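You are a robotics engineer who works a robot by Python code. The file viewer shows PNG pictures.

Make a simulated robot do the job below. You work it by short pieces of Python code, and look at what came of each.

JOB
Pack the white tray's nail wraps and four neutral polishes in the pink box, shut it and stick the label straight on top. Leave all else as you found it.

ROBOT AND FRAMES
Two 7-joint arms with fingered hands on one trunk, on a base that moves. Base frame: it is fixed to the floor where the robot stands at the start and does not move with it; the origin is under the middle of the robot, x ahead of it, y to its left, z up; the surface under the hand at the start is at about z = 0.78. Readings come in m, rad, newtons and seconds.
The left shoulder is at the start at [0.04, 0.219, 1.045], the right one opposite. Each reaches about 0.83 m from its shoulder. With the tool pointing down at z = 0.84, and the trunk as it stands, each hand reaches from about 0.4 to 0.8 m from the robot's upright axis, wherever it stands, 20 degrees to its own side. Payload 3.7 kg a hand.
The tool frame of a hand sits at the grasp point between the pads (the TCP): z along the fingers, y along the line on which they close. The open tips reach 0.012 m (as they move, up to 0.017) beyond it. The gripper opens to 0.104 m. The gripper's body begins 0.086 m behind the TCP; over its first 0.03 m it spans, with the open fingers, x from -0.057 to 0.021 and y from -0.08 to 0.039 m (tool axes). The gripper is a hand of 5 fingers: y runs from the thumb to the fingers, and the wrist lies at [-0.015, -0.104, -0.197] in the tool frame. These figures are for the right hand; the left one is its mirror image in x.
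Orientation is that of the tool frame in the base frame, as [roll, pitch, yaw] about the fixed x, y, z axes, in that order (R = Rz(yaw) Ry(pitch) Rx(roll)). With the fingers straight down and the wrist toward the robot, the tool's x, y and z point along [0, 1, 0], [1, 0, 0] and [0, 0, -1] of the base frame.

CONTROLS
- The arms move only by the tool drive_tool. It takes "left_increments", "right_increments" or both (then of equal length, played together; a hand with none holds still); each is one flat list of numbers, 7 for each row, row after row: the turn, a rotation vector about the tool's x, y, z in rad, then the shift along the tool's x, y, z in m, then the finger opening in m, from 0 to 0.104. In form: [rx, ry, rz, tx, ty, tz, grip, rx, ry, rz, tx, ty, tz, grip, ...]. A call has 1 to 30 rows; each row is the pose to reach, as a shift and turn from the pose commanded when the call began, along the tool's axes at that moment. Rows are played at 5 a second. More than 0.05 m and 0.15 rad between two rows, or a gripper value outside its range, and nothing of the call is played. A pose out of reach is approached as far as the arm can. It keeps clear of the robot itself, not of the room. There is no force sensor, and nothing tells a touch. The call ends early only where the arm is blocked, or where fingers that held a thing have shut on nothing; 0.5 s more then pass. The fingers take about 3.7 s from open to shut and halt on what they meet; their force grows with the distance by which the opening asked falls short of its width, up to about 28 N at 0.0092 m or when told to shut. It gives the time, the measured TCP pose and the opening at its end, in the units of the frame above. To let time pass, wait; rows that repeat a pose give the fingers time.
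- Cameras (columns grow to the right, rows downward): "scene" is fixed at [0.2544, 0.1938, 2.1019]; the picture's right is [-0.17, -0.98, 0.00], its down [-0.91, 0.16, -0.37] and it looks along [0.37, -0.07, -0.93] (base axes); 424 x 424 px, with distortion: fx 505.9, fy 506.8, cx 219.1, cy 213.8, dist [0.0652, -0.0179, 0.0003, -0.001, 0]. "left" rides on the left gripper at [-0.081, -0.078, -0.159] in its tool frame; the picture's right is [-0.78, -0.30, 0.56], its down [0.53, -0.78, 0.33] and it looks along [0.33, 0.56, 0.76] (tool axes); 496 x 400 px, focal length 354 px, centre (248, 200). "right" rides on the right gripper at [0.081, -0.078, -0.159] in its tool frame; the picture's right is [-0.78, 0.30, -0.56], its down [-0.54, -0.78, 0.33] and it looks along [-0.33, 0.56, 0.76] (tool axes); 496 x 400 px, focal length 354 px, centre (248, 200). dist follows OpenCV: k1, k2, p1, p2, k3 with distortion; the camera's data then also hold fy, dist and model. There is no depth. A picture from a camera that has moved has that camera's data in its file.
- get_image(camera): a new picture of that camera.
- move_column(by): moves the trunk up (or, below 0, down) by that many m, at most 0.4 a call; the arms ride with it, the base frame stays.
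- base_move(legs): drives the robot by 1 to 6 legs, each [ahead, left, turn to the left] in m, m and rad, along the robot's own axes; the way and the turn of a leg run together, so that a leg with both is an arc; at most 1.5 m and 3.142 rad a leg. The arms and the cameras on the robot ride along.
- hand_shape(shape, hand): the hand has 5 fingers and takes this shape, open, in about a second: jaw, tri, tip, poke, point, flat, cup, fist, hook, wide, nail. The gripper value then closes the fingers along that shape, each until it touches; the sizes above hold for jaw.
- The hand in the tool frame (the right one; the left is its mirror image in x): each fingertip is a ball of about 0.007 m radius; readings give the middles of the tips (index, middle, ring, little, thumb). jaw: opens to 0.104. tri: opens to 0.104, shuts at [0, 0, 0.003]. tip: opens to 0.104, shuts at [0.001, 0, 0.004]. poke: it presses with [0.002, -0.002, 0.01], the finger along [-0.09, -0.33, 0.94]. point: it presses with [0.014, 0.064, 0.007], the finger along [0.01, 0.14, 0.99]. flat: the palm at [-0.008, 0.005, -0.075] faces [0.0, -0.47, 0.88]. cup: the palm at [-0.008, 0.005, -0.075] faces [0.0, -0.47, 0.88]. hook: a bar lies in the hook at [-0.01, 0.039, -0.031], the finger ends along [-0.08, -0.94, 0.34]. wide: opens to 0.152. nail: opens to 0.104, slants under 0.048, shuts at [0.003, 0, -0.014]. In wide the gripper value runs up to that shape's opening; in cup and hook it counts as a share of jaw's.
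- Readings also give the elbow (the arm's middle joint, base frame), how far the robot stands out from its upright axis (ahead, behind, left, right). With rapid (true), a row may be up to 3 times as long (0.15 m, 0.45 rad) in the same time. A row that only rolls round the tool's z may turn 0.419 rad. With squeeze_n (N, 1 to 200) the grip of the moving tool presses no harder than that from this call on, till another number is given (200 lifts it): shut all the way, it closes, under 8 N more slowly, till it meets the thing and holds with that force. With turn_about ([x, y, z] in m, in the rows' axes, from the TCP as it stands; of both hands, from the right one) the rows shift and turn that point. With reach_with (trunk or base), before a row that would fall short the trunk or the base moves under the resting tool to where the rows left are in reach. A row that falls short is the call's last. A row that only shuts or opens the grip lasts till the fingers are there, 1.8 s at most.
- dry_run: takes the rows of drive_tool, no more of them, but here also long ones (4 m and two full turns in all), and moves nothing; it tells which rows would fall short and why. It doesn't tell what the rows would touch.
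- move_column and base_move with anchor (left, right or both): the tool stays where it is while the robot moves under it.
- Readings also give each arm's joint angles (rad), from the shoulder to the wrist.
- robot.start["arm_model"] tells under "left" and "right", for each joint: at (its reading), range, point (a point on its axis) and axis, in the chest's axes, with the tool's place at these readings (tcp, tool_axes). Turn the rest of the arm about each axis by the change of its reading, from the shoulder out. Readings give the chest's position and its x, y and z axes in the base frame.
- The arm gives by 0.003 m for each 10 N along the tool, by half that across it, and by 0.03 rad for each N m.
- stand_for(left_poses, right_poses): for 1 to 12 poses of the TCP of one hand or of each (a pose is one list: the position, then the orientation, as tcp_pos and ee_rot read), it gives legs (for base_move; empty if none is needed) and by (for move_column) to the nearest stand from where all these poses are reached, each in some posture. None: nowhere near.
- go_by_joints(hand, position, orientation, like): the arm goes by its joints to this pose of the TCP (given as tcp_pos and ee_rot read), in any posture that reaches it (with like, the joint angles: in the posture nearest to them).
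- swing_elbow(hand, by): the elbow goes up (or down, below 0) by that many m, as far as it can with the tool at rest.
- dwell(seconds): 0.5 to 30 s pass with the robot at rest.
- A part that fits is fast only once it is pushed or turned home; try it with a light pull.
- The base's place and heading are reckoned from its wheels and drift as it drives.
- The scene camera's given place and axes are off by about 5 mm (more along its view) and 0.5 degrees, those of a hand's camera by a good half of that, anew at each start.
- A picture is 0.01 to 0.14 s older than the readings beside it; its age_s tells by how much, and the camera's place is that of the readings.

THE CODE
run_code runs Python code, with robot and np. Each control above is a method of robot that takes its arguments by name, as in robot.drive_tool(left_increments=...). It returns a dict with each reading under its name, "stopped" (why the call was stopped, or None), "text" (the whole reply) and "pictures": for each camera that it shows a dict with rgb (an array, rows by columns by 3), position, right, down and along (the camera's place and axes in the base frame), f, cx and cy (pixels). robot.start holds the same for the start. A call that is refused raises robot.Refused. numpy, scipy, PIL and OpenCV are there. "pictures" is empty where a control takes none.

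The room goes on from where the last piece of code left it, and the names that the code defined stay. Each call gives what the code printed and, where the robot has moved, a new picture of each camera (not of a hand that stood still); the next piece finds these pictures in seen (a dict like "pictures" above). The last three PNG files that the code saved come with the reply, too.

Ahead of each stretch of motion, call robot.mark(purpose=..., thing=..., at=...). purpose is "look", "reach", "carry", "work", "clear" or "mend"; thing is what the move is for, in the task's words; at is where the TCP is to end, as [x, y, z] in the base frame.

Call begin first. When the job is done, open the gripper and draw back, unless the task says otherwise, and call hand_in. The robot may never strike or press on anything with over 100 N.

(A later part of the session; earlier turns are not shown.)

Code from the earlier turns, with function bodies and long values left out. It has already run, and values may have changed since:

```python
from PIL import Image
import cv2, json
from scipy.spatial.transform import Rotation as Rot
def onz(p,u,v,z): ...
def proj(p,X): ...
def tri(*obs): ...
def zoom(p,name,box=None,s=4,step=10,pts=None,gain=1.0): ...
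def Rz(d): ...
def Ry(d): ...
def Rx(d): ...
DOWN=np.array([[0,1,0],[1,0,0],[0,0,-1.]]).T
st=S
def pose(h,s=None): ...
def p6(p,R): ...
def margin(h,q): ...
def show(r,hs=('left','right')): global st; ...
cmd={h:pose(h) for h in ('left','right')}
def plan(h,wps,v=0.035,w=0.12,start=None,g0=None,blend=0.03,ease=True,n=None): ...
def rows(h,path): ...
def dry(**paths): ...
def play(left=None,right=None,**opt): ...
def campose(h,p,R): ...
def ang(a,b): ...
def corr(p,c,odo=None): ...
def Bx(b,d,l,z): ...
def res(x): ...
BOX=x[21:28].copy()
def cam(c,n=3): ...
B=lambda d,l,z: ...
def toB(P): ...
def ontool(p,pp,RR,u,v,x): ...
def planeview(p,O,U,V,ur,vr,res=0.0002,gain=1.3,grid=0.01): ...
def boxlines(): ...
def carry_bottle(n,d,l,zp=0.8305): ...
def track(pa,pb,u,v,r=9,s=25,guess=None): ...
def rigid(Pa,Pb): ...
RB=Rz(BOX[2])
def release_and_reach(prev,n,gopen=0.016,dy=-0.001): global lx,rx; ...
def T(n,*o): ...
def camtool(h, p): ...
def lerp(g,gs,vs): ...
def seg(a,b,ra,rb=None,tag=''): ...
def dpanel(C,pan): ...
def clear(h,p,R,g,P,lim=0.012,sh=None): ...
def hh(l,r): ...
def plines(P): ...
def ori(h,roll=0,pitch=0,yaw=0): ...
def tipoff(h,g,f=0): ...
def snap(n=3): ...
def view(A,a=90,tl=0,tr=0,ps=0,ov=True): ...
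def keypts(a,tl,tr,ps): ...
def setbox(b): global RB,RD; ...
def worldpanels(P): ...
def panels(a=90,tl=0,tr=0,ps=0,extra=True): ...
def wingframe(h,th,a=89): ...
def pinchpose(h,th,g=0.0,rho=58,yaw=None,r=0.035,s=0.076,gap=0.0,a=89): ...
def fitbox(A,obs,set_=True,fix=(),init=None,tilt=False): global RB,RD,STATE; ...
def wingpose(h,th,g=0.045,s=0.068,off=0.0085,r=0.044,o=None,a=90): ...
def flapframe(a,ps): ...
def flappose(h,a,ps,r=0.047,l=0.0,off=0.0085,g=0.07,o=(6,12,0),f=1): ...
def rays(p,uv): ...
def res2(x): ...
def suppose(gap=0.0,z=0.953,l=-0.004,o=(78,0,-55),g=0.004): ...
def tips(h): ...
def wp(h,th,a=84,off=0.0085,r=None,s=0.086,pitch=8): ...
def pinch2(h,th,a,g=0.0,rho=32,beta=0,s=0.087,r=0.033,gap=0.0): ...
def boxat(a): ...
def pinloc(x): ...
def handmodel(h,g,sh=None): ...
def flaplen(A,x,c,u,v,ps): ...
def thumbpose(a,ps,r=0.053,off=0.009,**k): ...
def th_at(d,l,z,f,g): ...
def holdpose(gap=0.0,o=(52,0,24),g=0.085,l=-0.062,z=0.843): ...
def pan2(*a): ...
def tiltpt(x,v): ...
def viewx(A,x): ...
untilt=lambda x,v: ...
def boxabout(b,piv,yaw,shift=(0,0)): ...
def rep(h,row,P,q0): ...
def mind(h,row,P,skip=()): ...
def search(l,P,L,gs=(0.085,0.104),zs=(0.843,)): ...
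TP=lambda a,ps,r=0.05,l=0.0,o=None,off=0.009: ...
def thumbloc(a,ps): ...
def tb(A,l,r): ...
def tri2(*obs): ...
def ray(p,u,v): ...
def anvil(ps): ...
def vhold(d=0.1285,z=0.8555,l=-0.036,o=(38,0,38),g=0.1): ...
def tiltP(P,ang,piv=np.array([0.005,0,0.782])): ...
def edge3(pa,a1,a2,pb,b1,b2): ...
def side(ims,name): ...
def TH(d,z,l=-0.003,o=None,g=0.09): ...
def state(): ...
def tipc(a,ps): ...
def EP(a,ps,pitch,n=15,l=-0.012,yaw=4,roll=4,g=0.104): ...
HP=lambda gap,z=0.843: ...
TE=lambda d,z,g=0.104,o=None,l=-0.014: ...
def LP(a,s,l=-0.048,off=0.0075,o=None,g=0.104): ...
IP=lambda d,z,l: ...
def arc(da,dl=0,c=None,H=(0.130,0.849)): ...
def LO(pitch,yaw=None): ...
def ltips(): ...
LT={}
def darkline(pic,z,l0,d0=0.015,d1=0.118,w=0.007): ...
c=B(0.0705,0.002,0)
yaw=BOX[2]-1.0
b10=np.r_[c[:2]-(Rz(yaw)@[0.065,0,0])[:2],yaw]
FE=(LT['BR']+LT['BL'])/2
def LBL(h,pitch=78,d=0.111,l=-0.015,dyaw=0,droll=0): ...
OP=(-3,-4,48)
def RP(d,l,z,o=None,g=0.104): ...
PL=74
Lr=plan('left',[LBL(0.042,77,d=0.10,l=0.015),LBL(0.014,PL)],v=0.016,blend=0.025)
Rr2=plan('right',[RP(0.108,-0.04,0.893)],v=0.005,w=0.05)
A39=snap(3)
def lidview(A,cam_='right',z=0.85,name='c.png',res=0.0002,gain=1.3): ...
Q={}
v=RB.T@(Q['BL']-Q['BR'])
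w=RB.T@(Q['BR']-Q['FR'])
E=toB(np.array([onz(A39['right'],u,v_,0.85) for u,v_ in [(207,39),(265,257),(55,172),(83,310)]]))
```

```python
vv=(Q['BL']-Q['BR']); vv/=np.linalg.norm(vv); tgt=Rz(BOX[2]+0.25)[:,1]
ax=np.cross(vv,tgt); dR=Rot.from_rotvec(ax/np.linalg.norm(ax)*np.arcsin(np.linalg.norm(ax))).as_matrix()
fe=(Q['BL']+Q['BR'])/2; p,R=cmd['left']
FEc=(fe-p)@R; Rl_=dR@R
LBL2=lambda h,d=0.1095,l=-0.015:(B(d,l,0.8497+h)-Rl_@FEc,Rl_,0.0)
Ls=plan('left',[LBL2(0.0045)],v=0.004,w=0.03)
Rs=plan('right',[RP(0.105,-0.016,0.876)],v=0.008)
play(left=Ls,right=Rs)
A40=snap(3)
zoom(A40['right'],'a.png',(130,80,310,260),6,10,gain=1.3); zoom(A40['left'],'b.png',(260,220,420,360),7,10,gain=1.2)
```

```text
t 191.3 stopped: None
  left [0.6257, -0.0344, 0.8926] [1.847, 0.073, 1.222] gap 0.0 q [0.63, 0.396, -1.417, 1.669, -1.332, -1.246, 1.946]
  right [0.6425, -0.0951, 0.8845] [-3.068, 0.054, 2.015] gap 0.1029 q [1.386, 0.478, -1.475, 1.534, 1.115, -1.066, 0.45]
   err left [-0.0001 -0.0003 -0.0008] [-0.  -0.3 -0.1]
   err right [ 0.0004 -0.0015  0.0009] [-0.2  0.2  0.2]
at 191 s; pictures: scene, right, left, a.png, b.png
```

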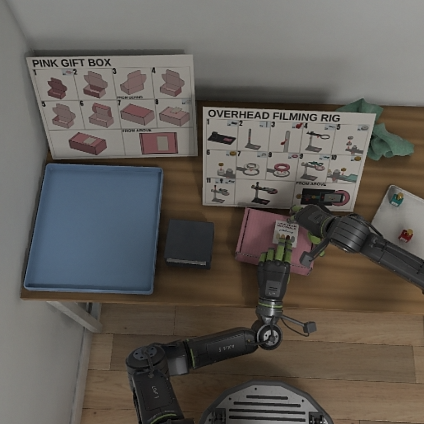

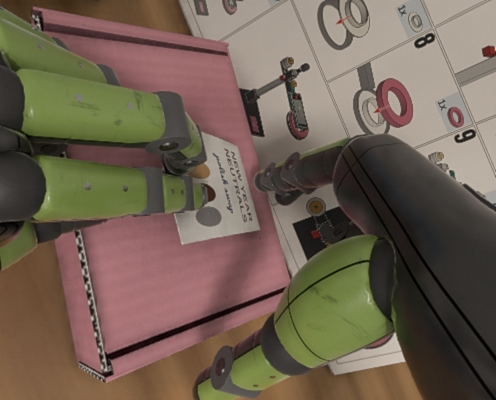

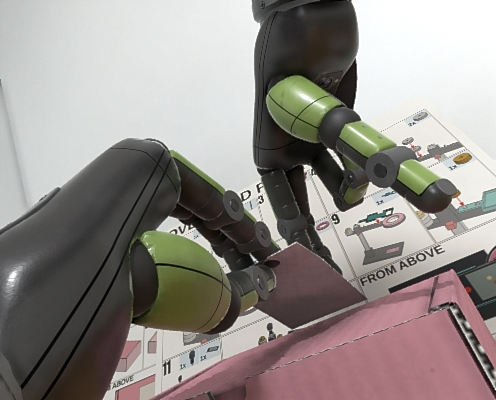

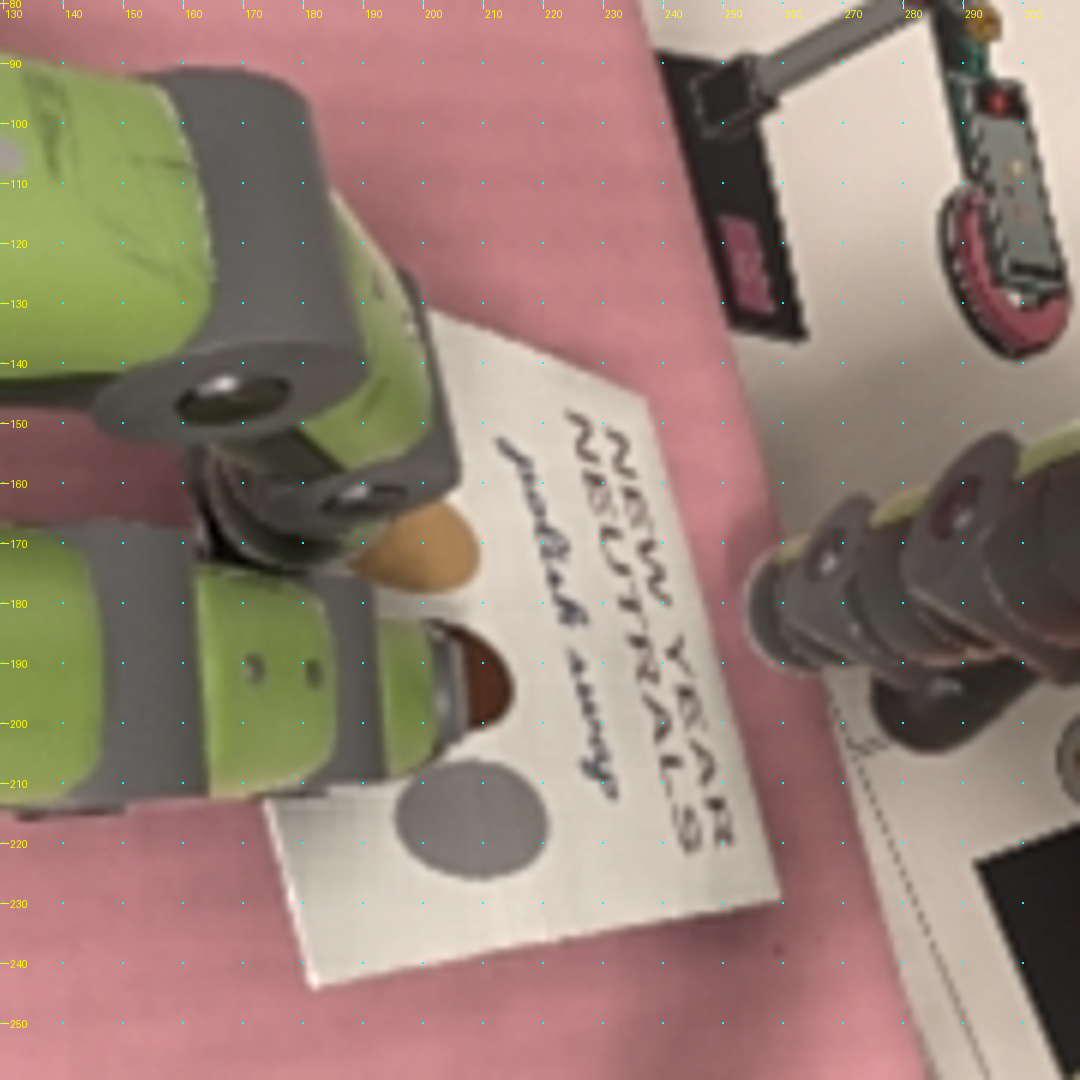

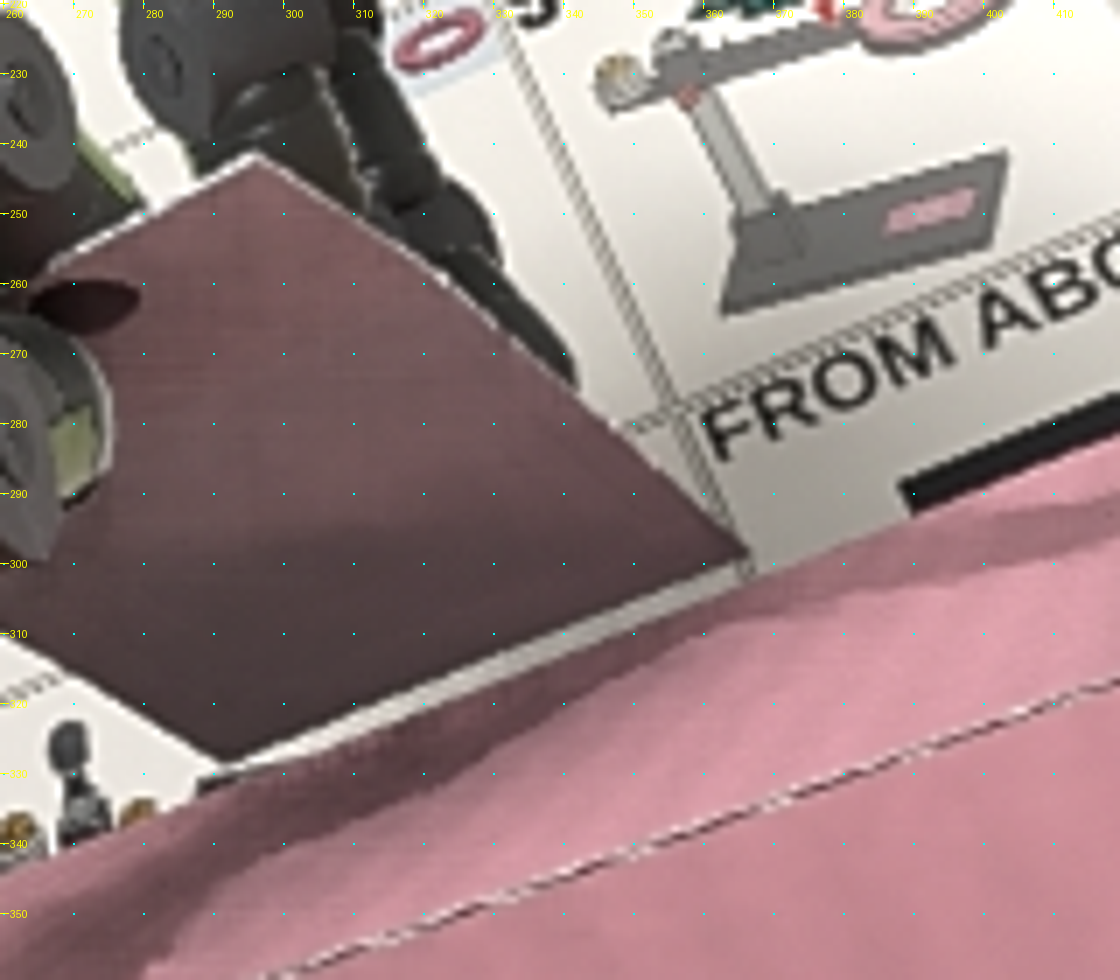

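```python
for n,l,r in [('FR',(296,242),(181.8,244.7)),('BR',(367,298.3),(260,229.4)),('BL',(292,328.8),(237.2,146))]:
    X,e=tri((A40['left'],*l),(A40['right'],*r)); Q[n]=X; print(n,toB(X),e)
E=toB(np.array([onz(A40['right'],u,v_,z) for u,v_,z in [(235.5,80,.85),(285,259,.85),(237.2,146,.8535),(260,229.4,.8535)]])); print(E, [np.degrees(np.arctan2(-(E[i,0]-E[i+1,0]),E[i,1]-E[i+1,1])) for i in (0,2)])
print(tips('right')[:2])
```

```text
FR [ 0.0302 -0.0467  0.8943] [0.0, 0.0]
BR [ 0.1104 -0.0461  0.852 ] [0.0001, 0.0001]
BL [0.1101 0.0145 0.8515] [0.0003, 0.0003]
[[ 0.1259  0.0678  0.85  ]
 [ 0.1271 -0.0703  0.85  ]
 [ 0.1084  0.0141  0.8535]
 [ 0.1091 -0.046   0.8535]] [np.float64(0.5140654022416561), np.float64(0.6950964080174564)]
[[ 0.1052 -0.0195  0.877 ]
 [ 0.1189 -0.0288  0.877 ]]
at 191 s; pictures: none, as the robot has not moved
```

```python
Lt=plan('left',[LBL2(0.001)],n=2,ease=False)
Rt=plan('right',[RP(0.1075,-0.0135,0.864),RP(0.1075,-0.0135,0.8548)],v=0.005,blend=0.004)
robot.mark(purpose='work',thing='label (far edge onto the lid)',at=Rt[-1][0].tolist())
play(left=Lt,right=Rt)
A41=snap(3); print(tips('right')[:2])
zoom(A41['right'],'a.png',(130,60,330,260),5.4,10,gain=1.3); zoom(A41['left'],'b.png',(250,220,420,360),6.5,10,gain=1.2)
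```

```text
t 192.6 stopped: None
  left [0.626, -0.0322, 0.8905] [1.847, 0.072, 1.219] gap 0.0 q [0.627, 0.396, -1.419, 1.662, -1.337, -1.248, 1.955]
  right [0.6455, -0.0924, 0.8659] [-3.074, 0.054, 2.018] gap 0.1029 q [1.353, 0.459, -1.485, 1.497, 1.087, -1.031, 0.443]
   err left [0.0002 0.0019 0.0006] [ 0.  -0.3 -0.2]
   err right [ 0.0001 -0.0002  0.0035] [-0.  -0.2  0.3]
[[ 0.1068 -0.0157  0.8587]
 [ 0.1205 -0.025   0.8588]]
at 193 s; pictures: scene, right, left, a.png, b.png
```

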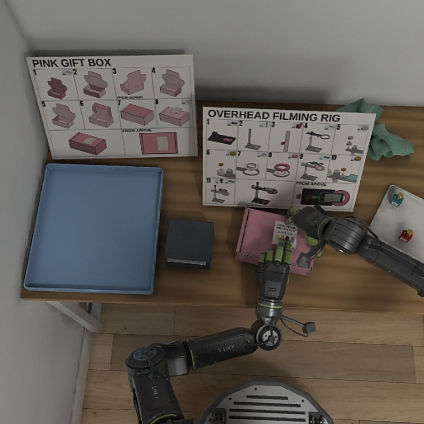

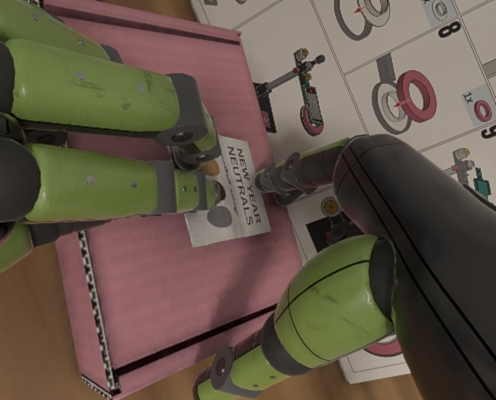

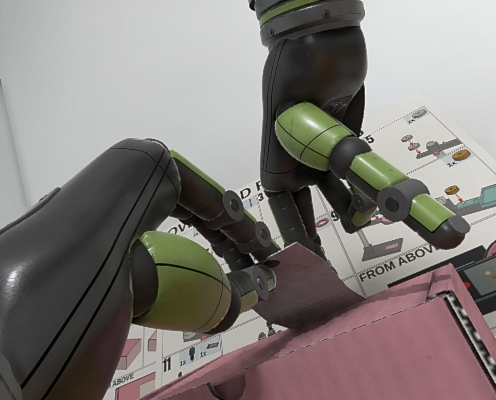

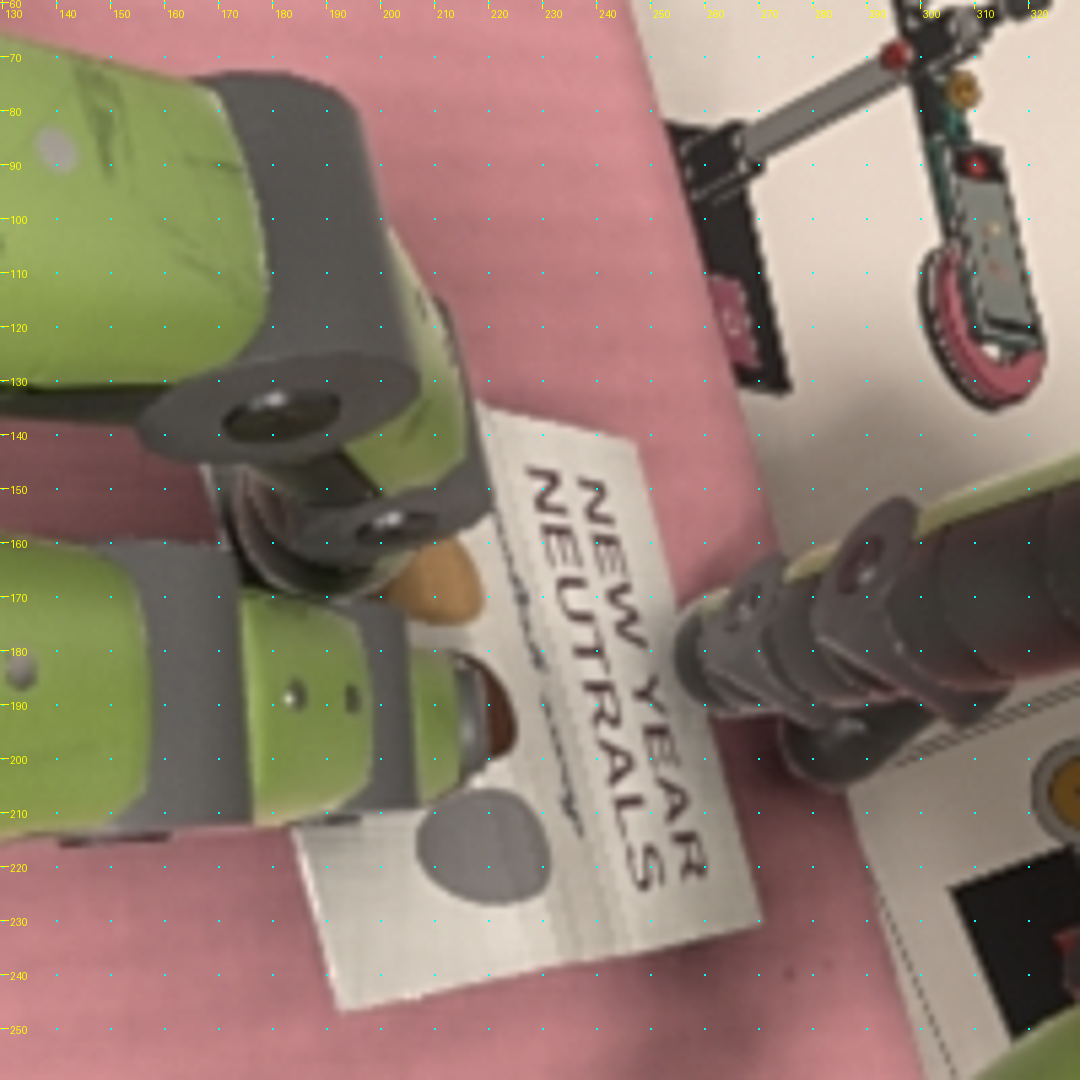

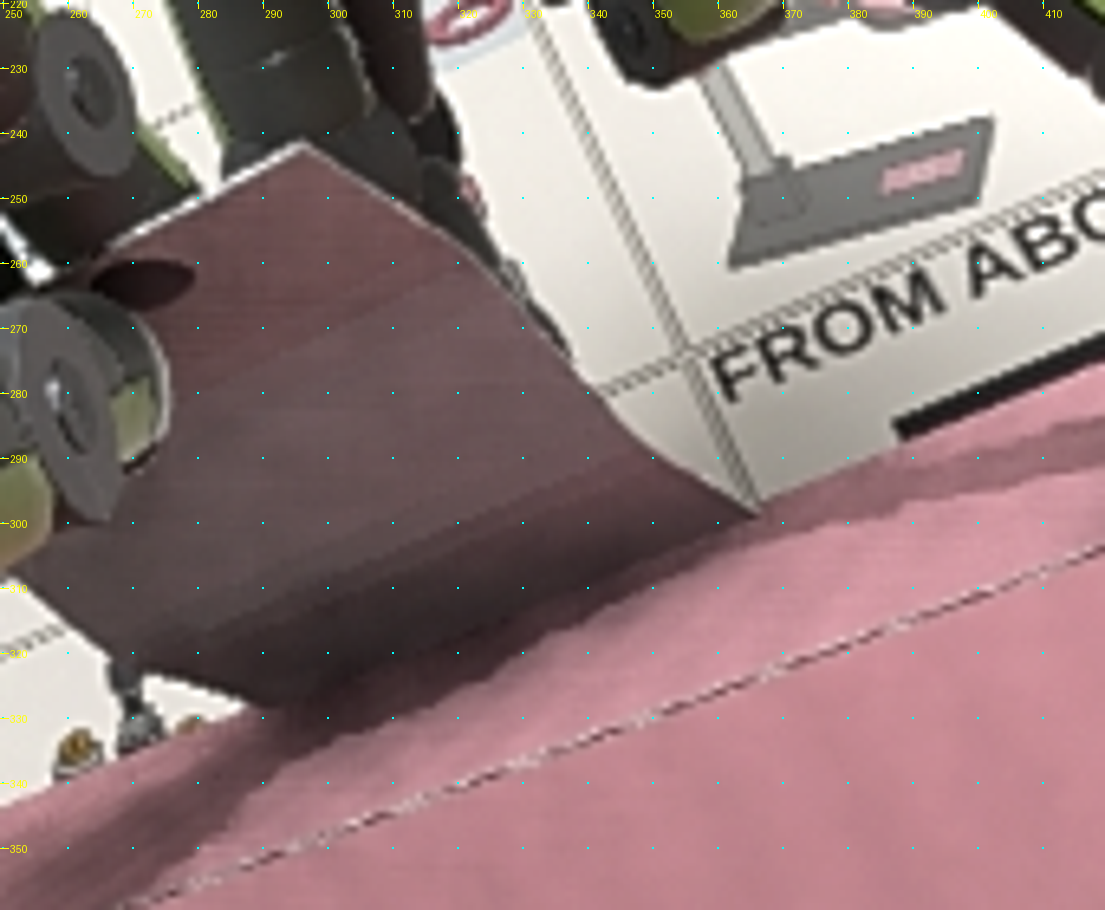

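```python
p,R=cmd['left']
Lu=plan('left',[(p+[0,0,-0.002],R,0.016)],n=3,ease=False)
Lu+=plan('left',[(p+RB@np.array([-0.035,0,0.0]),R,0.018),(p+RB@np.array([-0.065,0.01,0.008]),R,0.018)],start=Lu[-1][:2],g0=0.016,v=0.009)
print([clear('left',*row,pan2(0,90,90,90),0.004) for row in Lu])
robot.mark(purpose='clear',thing='label',at=Lu[-1][0].tolist())
play(left=Lu)
A42=snap(3); print(tips('right')[:2])
zoom(A42['right'],'a.png',(60,20,330,330),3.4,10,gain=1.3); zoom(A42['left'],'b.png',(200,200,496,400),4,10,gain=1.2); lidview(A42)
```

```text
['', '', 'front/thm:3.8', '', '', '', '', '', '', '', '', '']
t 196.4 stopped: None
  left [0.5684, 0.0022, 0.8969] [1.847, 0.072, 1.219] gap 0.0194 q [0.538, 0.51, -1.463, 1.883, -1.391, -1.332, 1.869]
   err left [-0.0013  0.002  -0.001 ] [ 0.  -0.3 -0.2]
[[ 0.1076 -0.0152  0.8548]
 [ 0.1213 -0.0245  0.8549]]
at 197 s; pictures: scene, left, a.png, b.png, c.png
```

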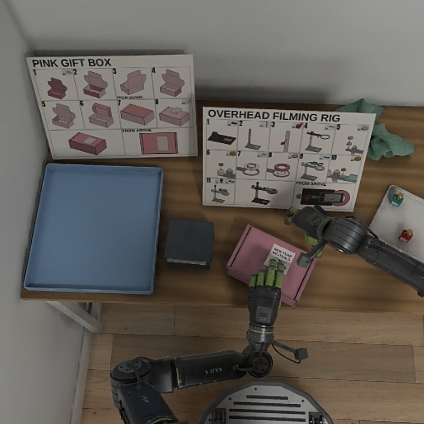

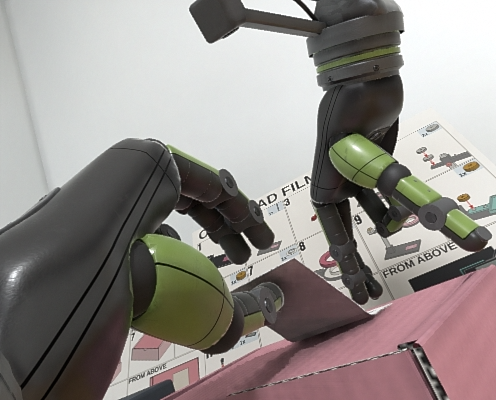

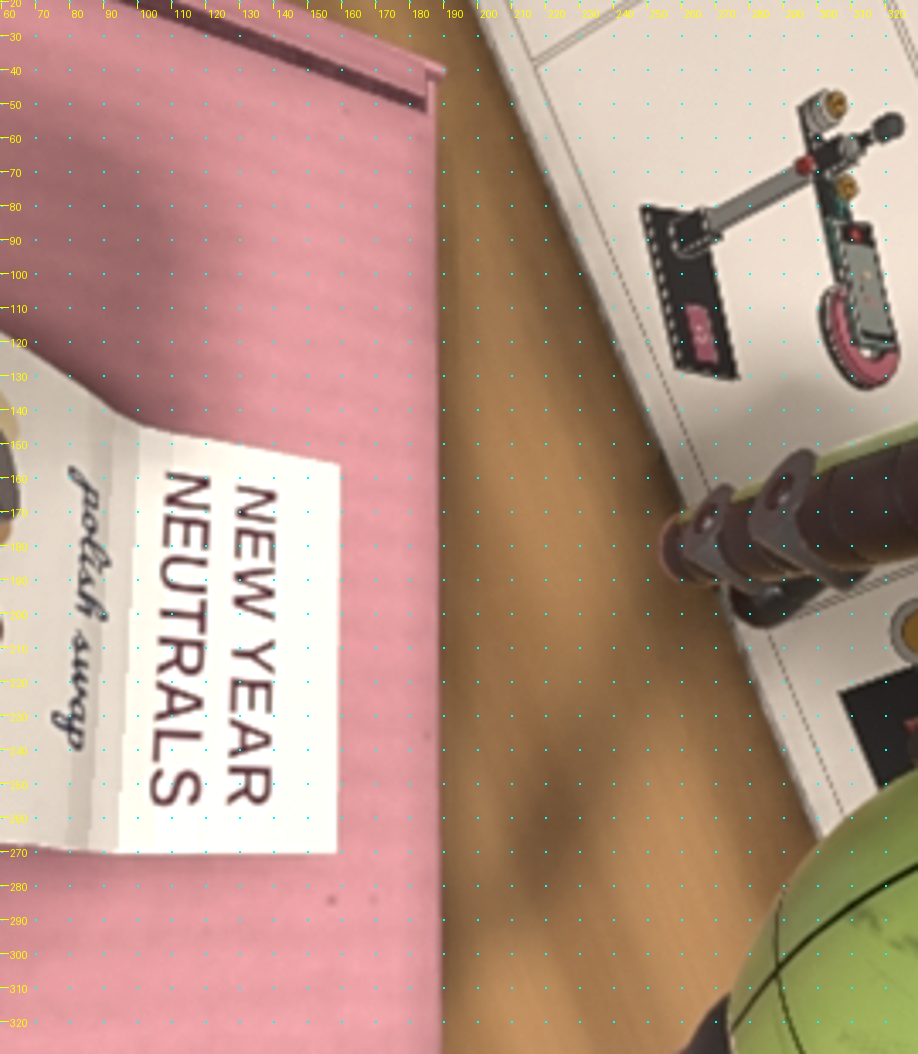

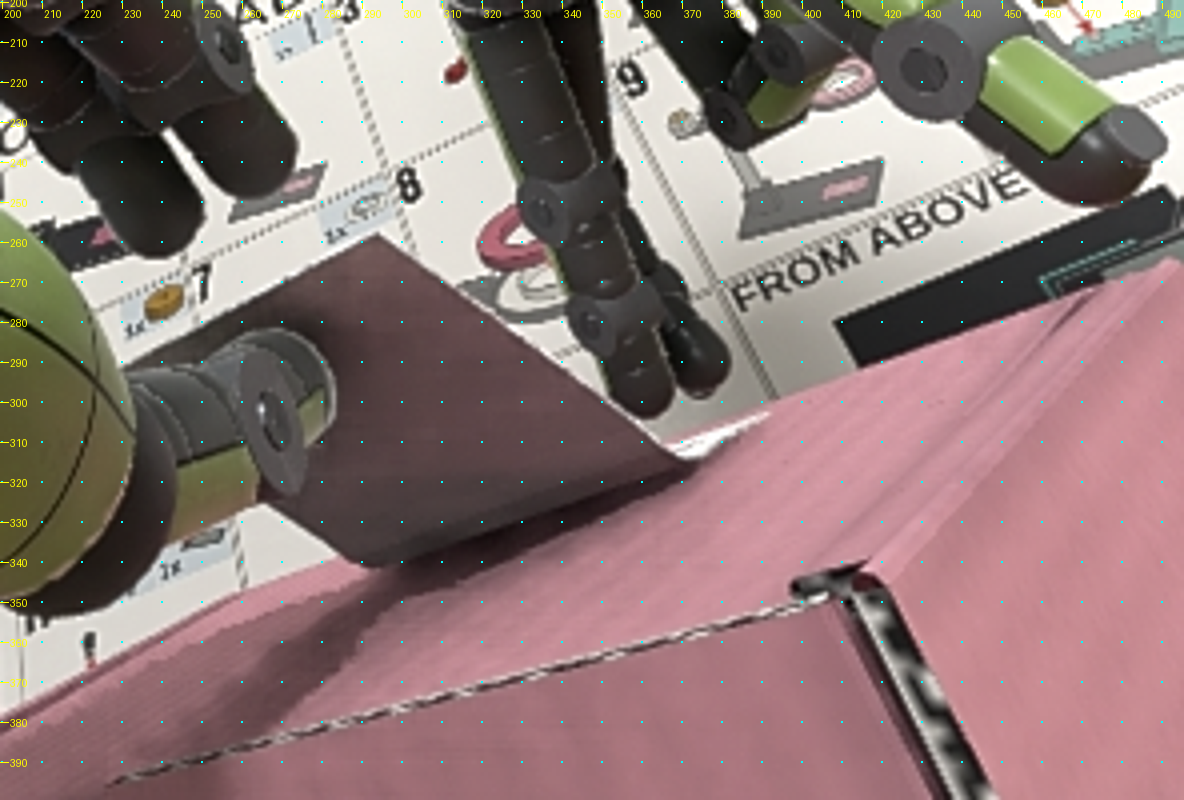

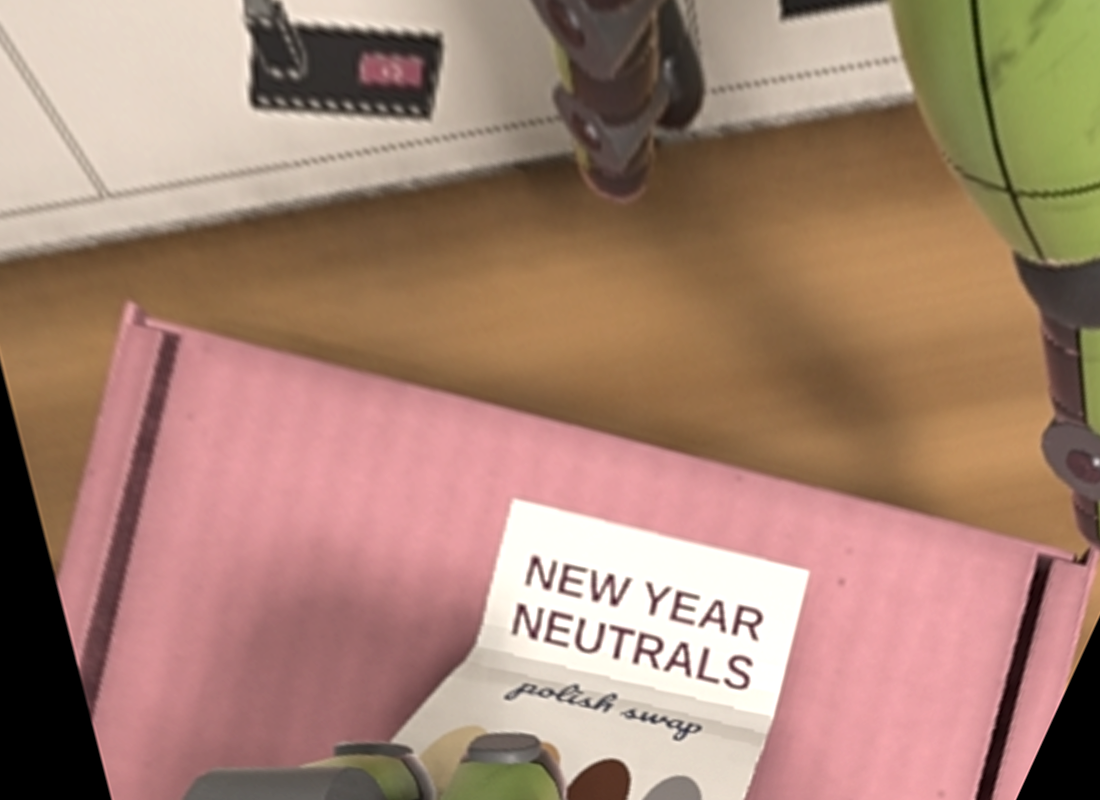

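```python
a_=onz(A42['right'],187.5,100,0.85); b_=onz(A42['right'],189.5,320,0.85); v=a_-b_; yaw=np.degrees(np.arctan2(-v[0],v[1]))
sL=onz(A42['right'],185,50,0.85)
b11=np.r_[sL[:2]-(Rz(yaw)@[0.125,0.0895,0])[:2],yaw]; setbox(b11); print(b11,B(0.065,0,0),B(0,-0.1,0),B(0,0.1,0))
print('edge x at corner',np.interp(B(0,-0.1,0)[1],[-0.26,0.655],[0.442,0.634]))
print(toB(np.array([a_,b_])))
print('label',toB(np.array([onz(A42['right'],u,v_,0.8503) for u,v_ in [(159.7,156.2),(158.5,270.5),(94,270.3),(100.5,145)]])))
print(tips('left')[[0,1,4]],tips('right')[[0,1,4]]); state()
X,e=tri((A42['left'],392,302.5),(A42['right'],158.5,270.5)); print(toB(X),e)
viewx(A42,np.r_[b11,0,90,90,90,0,0]); zoom(A42['scene'],'c.png',(205,200,345,325),8,10,gain=1.4,pts=boxlines()[:1])
```

```text
[  0.549    0.0375 -36.7504] [ 0.601  -0.0014  0.    ] [ 0.4891 -0.0426  0.    ] [0.6088 0.1176 0.    ]
edge x at corner 0.4876079845392083
[[ 0.1264  0.0546  0.85  ]
 [ 0.1264 -0.0708  0.85  ]]
label [[ 0.1094  0.0148  0.8503]
 [ 0.1096 -0.0462  0.8503]
 [ 0.0795 -0.0461  0.8503]
 [ 0.0789  0.0147  0.8503]]
[[ 0.047  -0.0217  0.9119]
 [ 0.0419 -0.005   0.9101]
 [ 0.035  -0.0187  0.8796]] [[ 0.1753  0.008   0.8548]
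 [ 0.1908  0.0023  0.8549]
 [ 0.1276 -0.0981  0.8653]]
thumb [ 0.035  -0.0187  0.8796] [-0.0002, -0.0173, 0.0026] errL [-0.0022  0.0008 -0.001 ]
right [[0.1753, 0.008, 0.8548], [0.1908, 0.0023, 0.8549]] errR [ 0.0007  0.0007 -0.0001]
[ 0.1106 -0.0455  0.8472] [0.0005, 0.0005]
at 197 s; pictures: a.png, b.png, c.png
```

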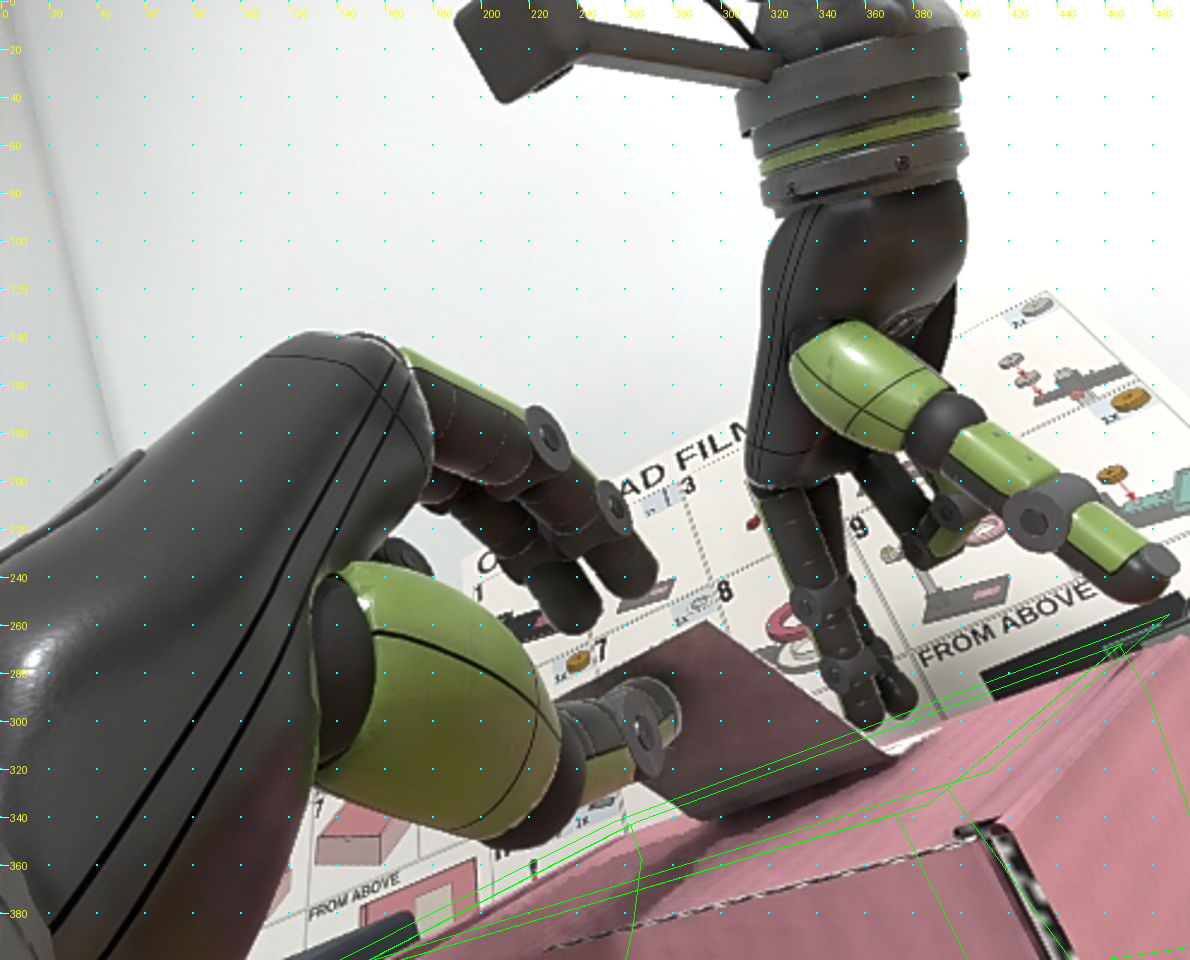

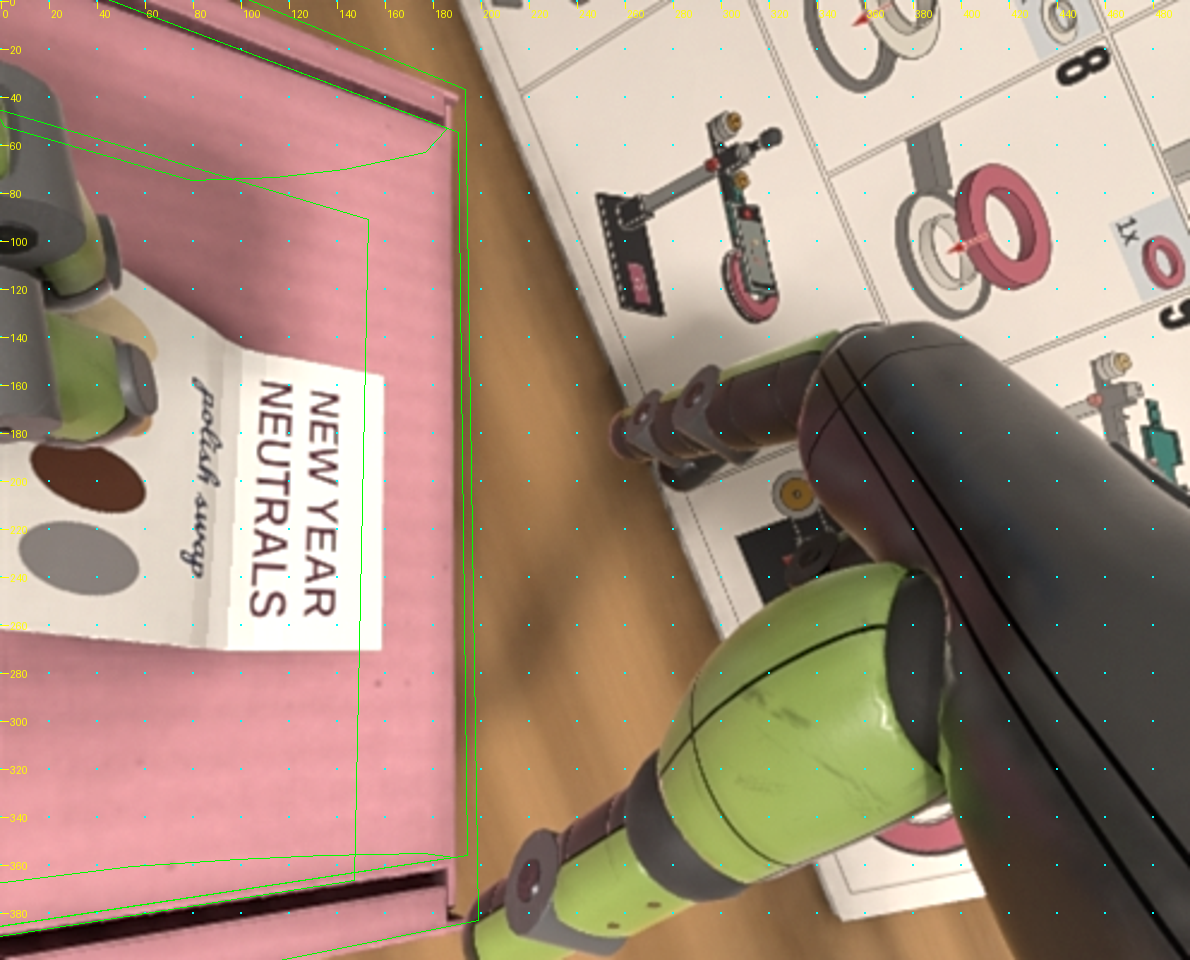

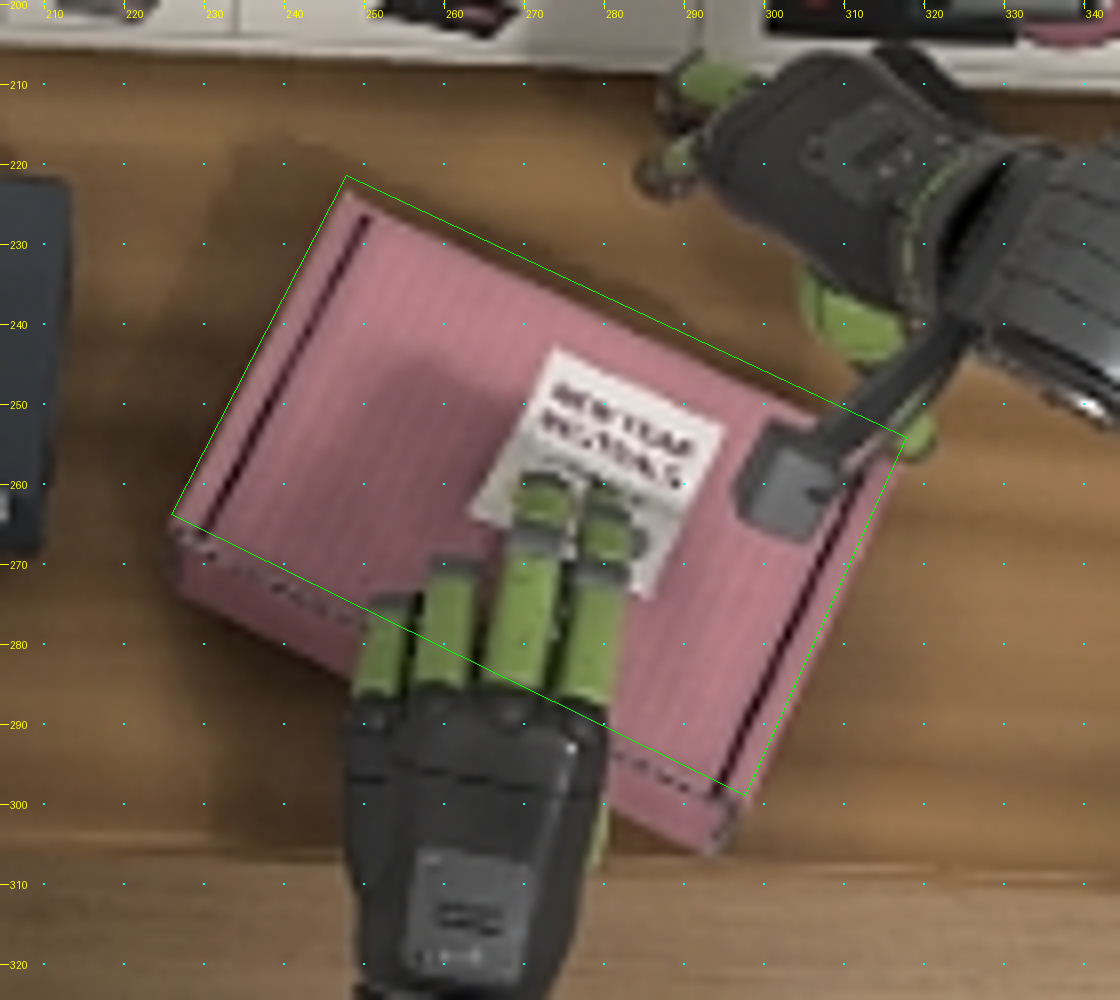

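```python
for l,r in [((492,263),(194,383)),((472,272),(186,364))]:
    X,e=tri((A42['left'],*l),(A42['right'],*r)); print(toB(X),e)
Rr=cmd['right'][1]; LH=(*pose('left'),0.018)
Rv=plan('right',[IP(0.16,0.868,0.005),IP(0.098,0.868,-0.012),IP(0.094,0.8515,-0.013)],v=0.011,blend=0.008)
hs=[hh(LH,r_) for r_ in Rv]; print(hs); assert min(h[0] for h in hs)>5
robot.mark(purpose='mend',thing='label and pink box (hold them down)',at=Rv[-1][0].tolist())
play(right=Rv)
A43=snap(3); state()
zoom(A43['right'],'a.png',(100,40,400,340),3.4,10,gain=1.3); zoom(A43['left'],'b.png',(200,150,496,400),4,10,gain=1.2)
```

```text
[ 0.1298 -0.1004  0.8473] [0.0001, 0.0001]
[ 0.1255 -0.0906  0.847 ] [0.0008, 0.0008]
[(67, 'f0p', 'cam'), (71, 'f0t', 'thenar'), (66, 'f0t', 'thenar'), (61, 'f0t', 'thenar'), (54, 'f0t', 'palm'), (45, 'f0t', 'palm'), (37, 'f0t', 'palm'), (29, 'f0t', 'palm'), (21, 'f0t', 'palm'), (16, 'f0t', 'palm'), (14, 'f0t', 'palm')]
t 199.1 stopped: None
  right [0.5681, -0.0616, 0.8645] [-3.083, 0.057, 2.015] gap 0.103 q [1.325, 0.543, -1.515, 1.85, 0.923, -1.136, 0.73]
   err right [0.001  0.0004 0.0054] [ 0.  -0.7  0.2]
thumb [ 0.0347 -0.0188  0.8799] [-0.0002, -0.0173, 0.0026] errL [-0.0025  0.0006 -0.0007]
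right [[0.0944, -0.0143, 0.8578], [0.111, -0.019, 0.8576]] errR [0.0005 0.0009 0.0054]
at 199 s; pictures: scene, right, a.png, b.png
```

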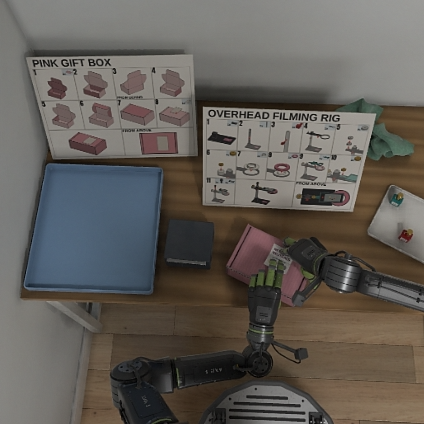

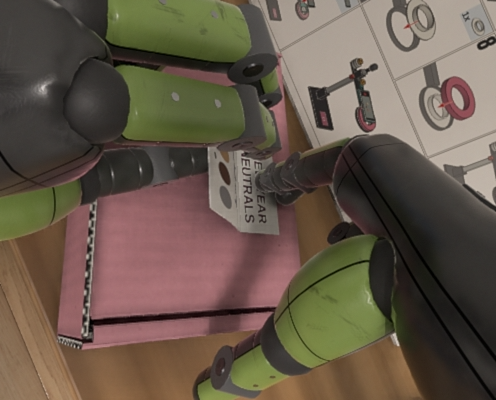

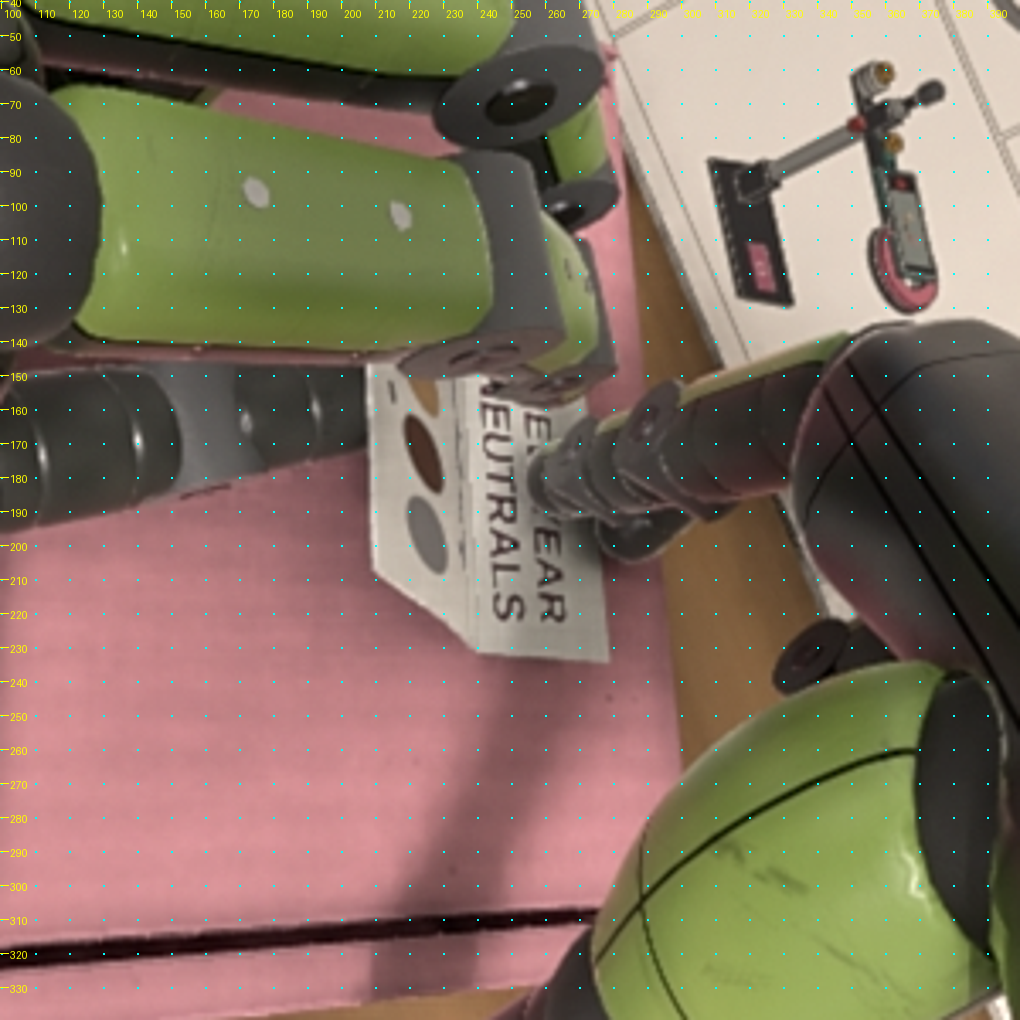

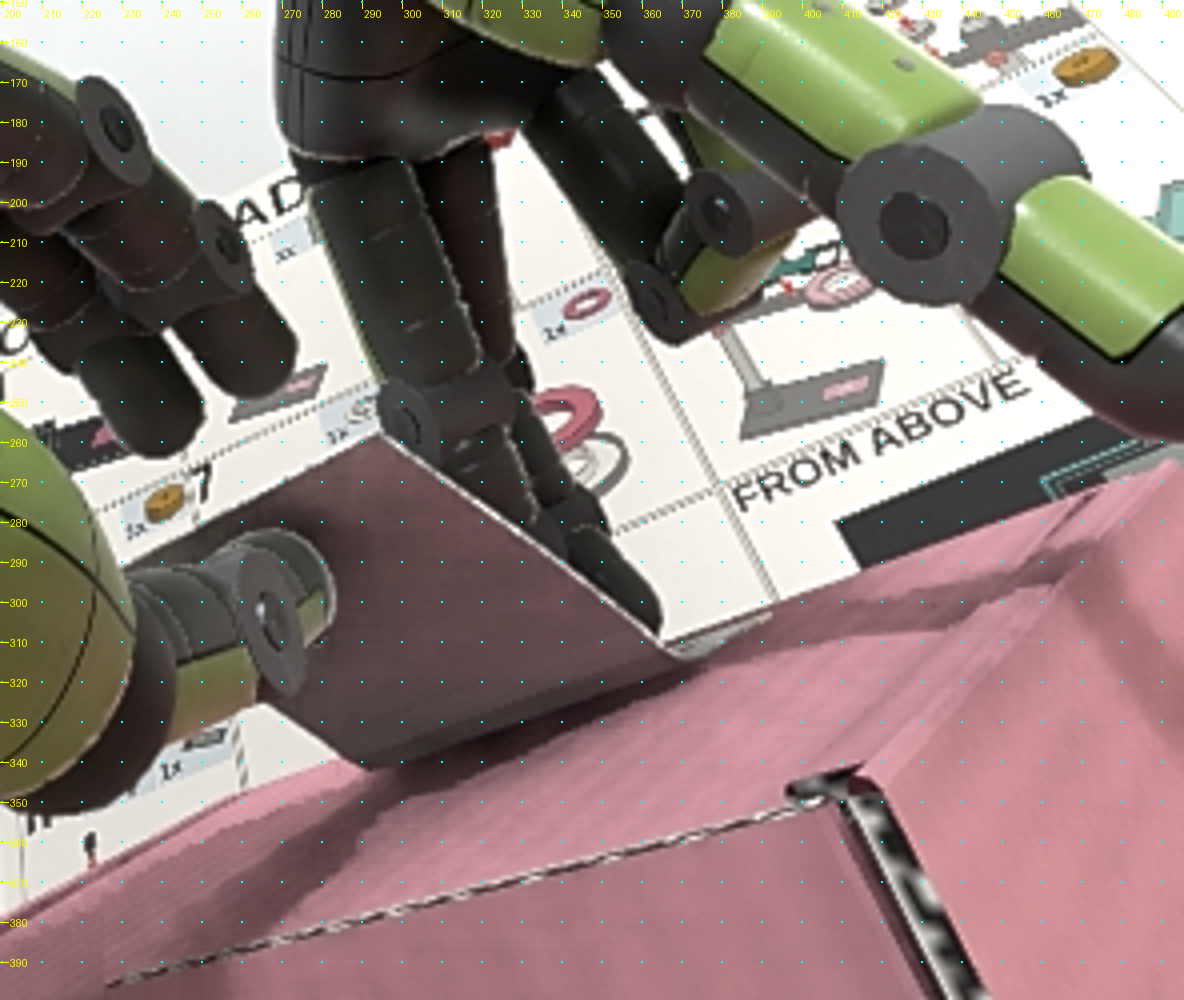

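```python
p,R=cmd['left']
Lw=plan('left',[(p+RB@np.array([-0.016,0,-0.001]),R,0.018)],v=0.004)
robot.mark(purpose='mend',thing='label (free the thumb from it)',at=Lw[-1][0].tolist())
play(left=Lw)
A44=snap(3); state()
zoom(A44['right'],'a.png',(40,40,340,360),3.2,10,gain=1.3); zoom(A44['left'],'b.png',(200,150,496,400),4,10,gain=1.2)
```

```text
t 201.1 stopped: None
  left [0.5565, 0.0116, 0.897] [1.847, 0.073, 1.218] gap 0.0195 q [0.511, 0.539, -1.47, 1.929, -1.415, -1.349, 1.857]
   err left [-0.0004  0.0018  0.0001] [-0.  -0.3 -0.3]
thumb [ 0.0197 -0.018   0.8811] [0.0, -0.0159, 0.0022] errL [-0.0014  0.0012  0.0001]
right [[0.0955, -0.015, 0.858], [0.1111, -0.0219, 0.8579]] errR [0.0017 0.0002 0.0056]
at 201 s; pictures: scene, left, a.png, b.png
```

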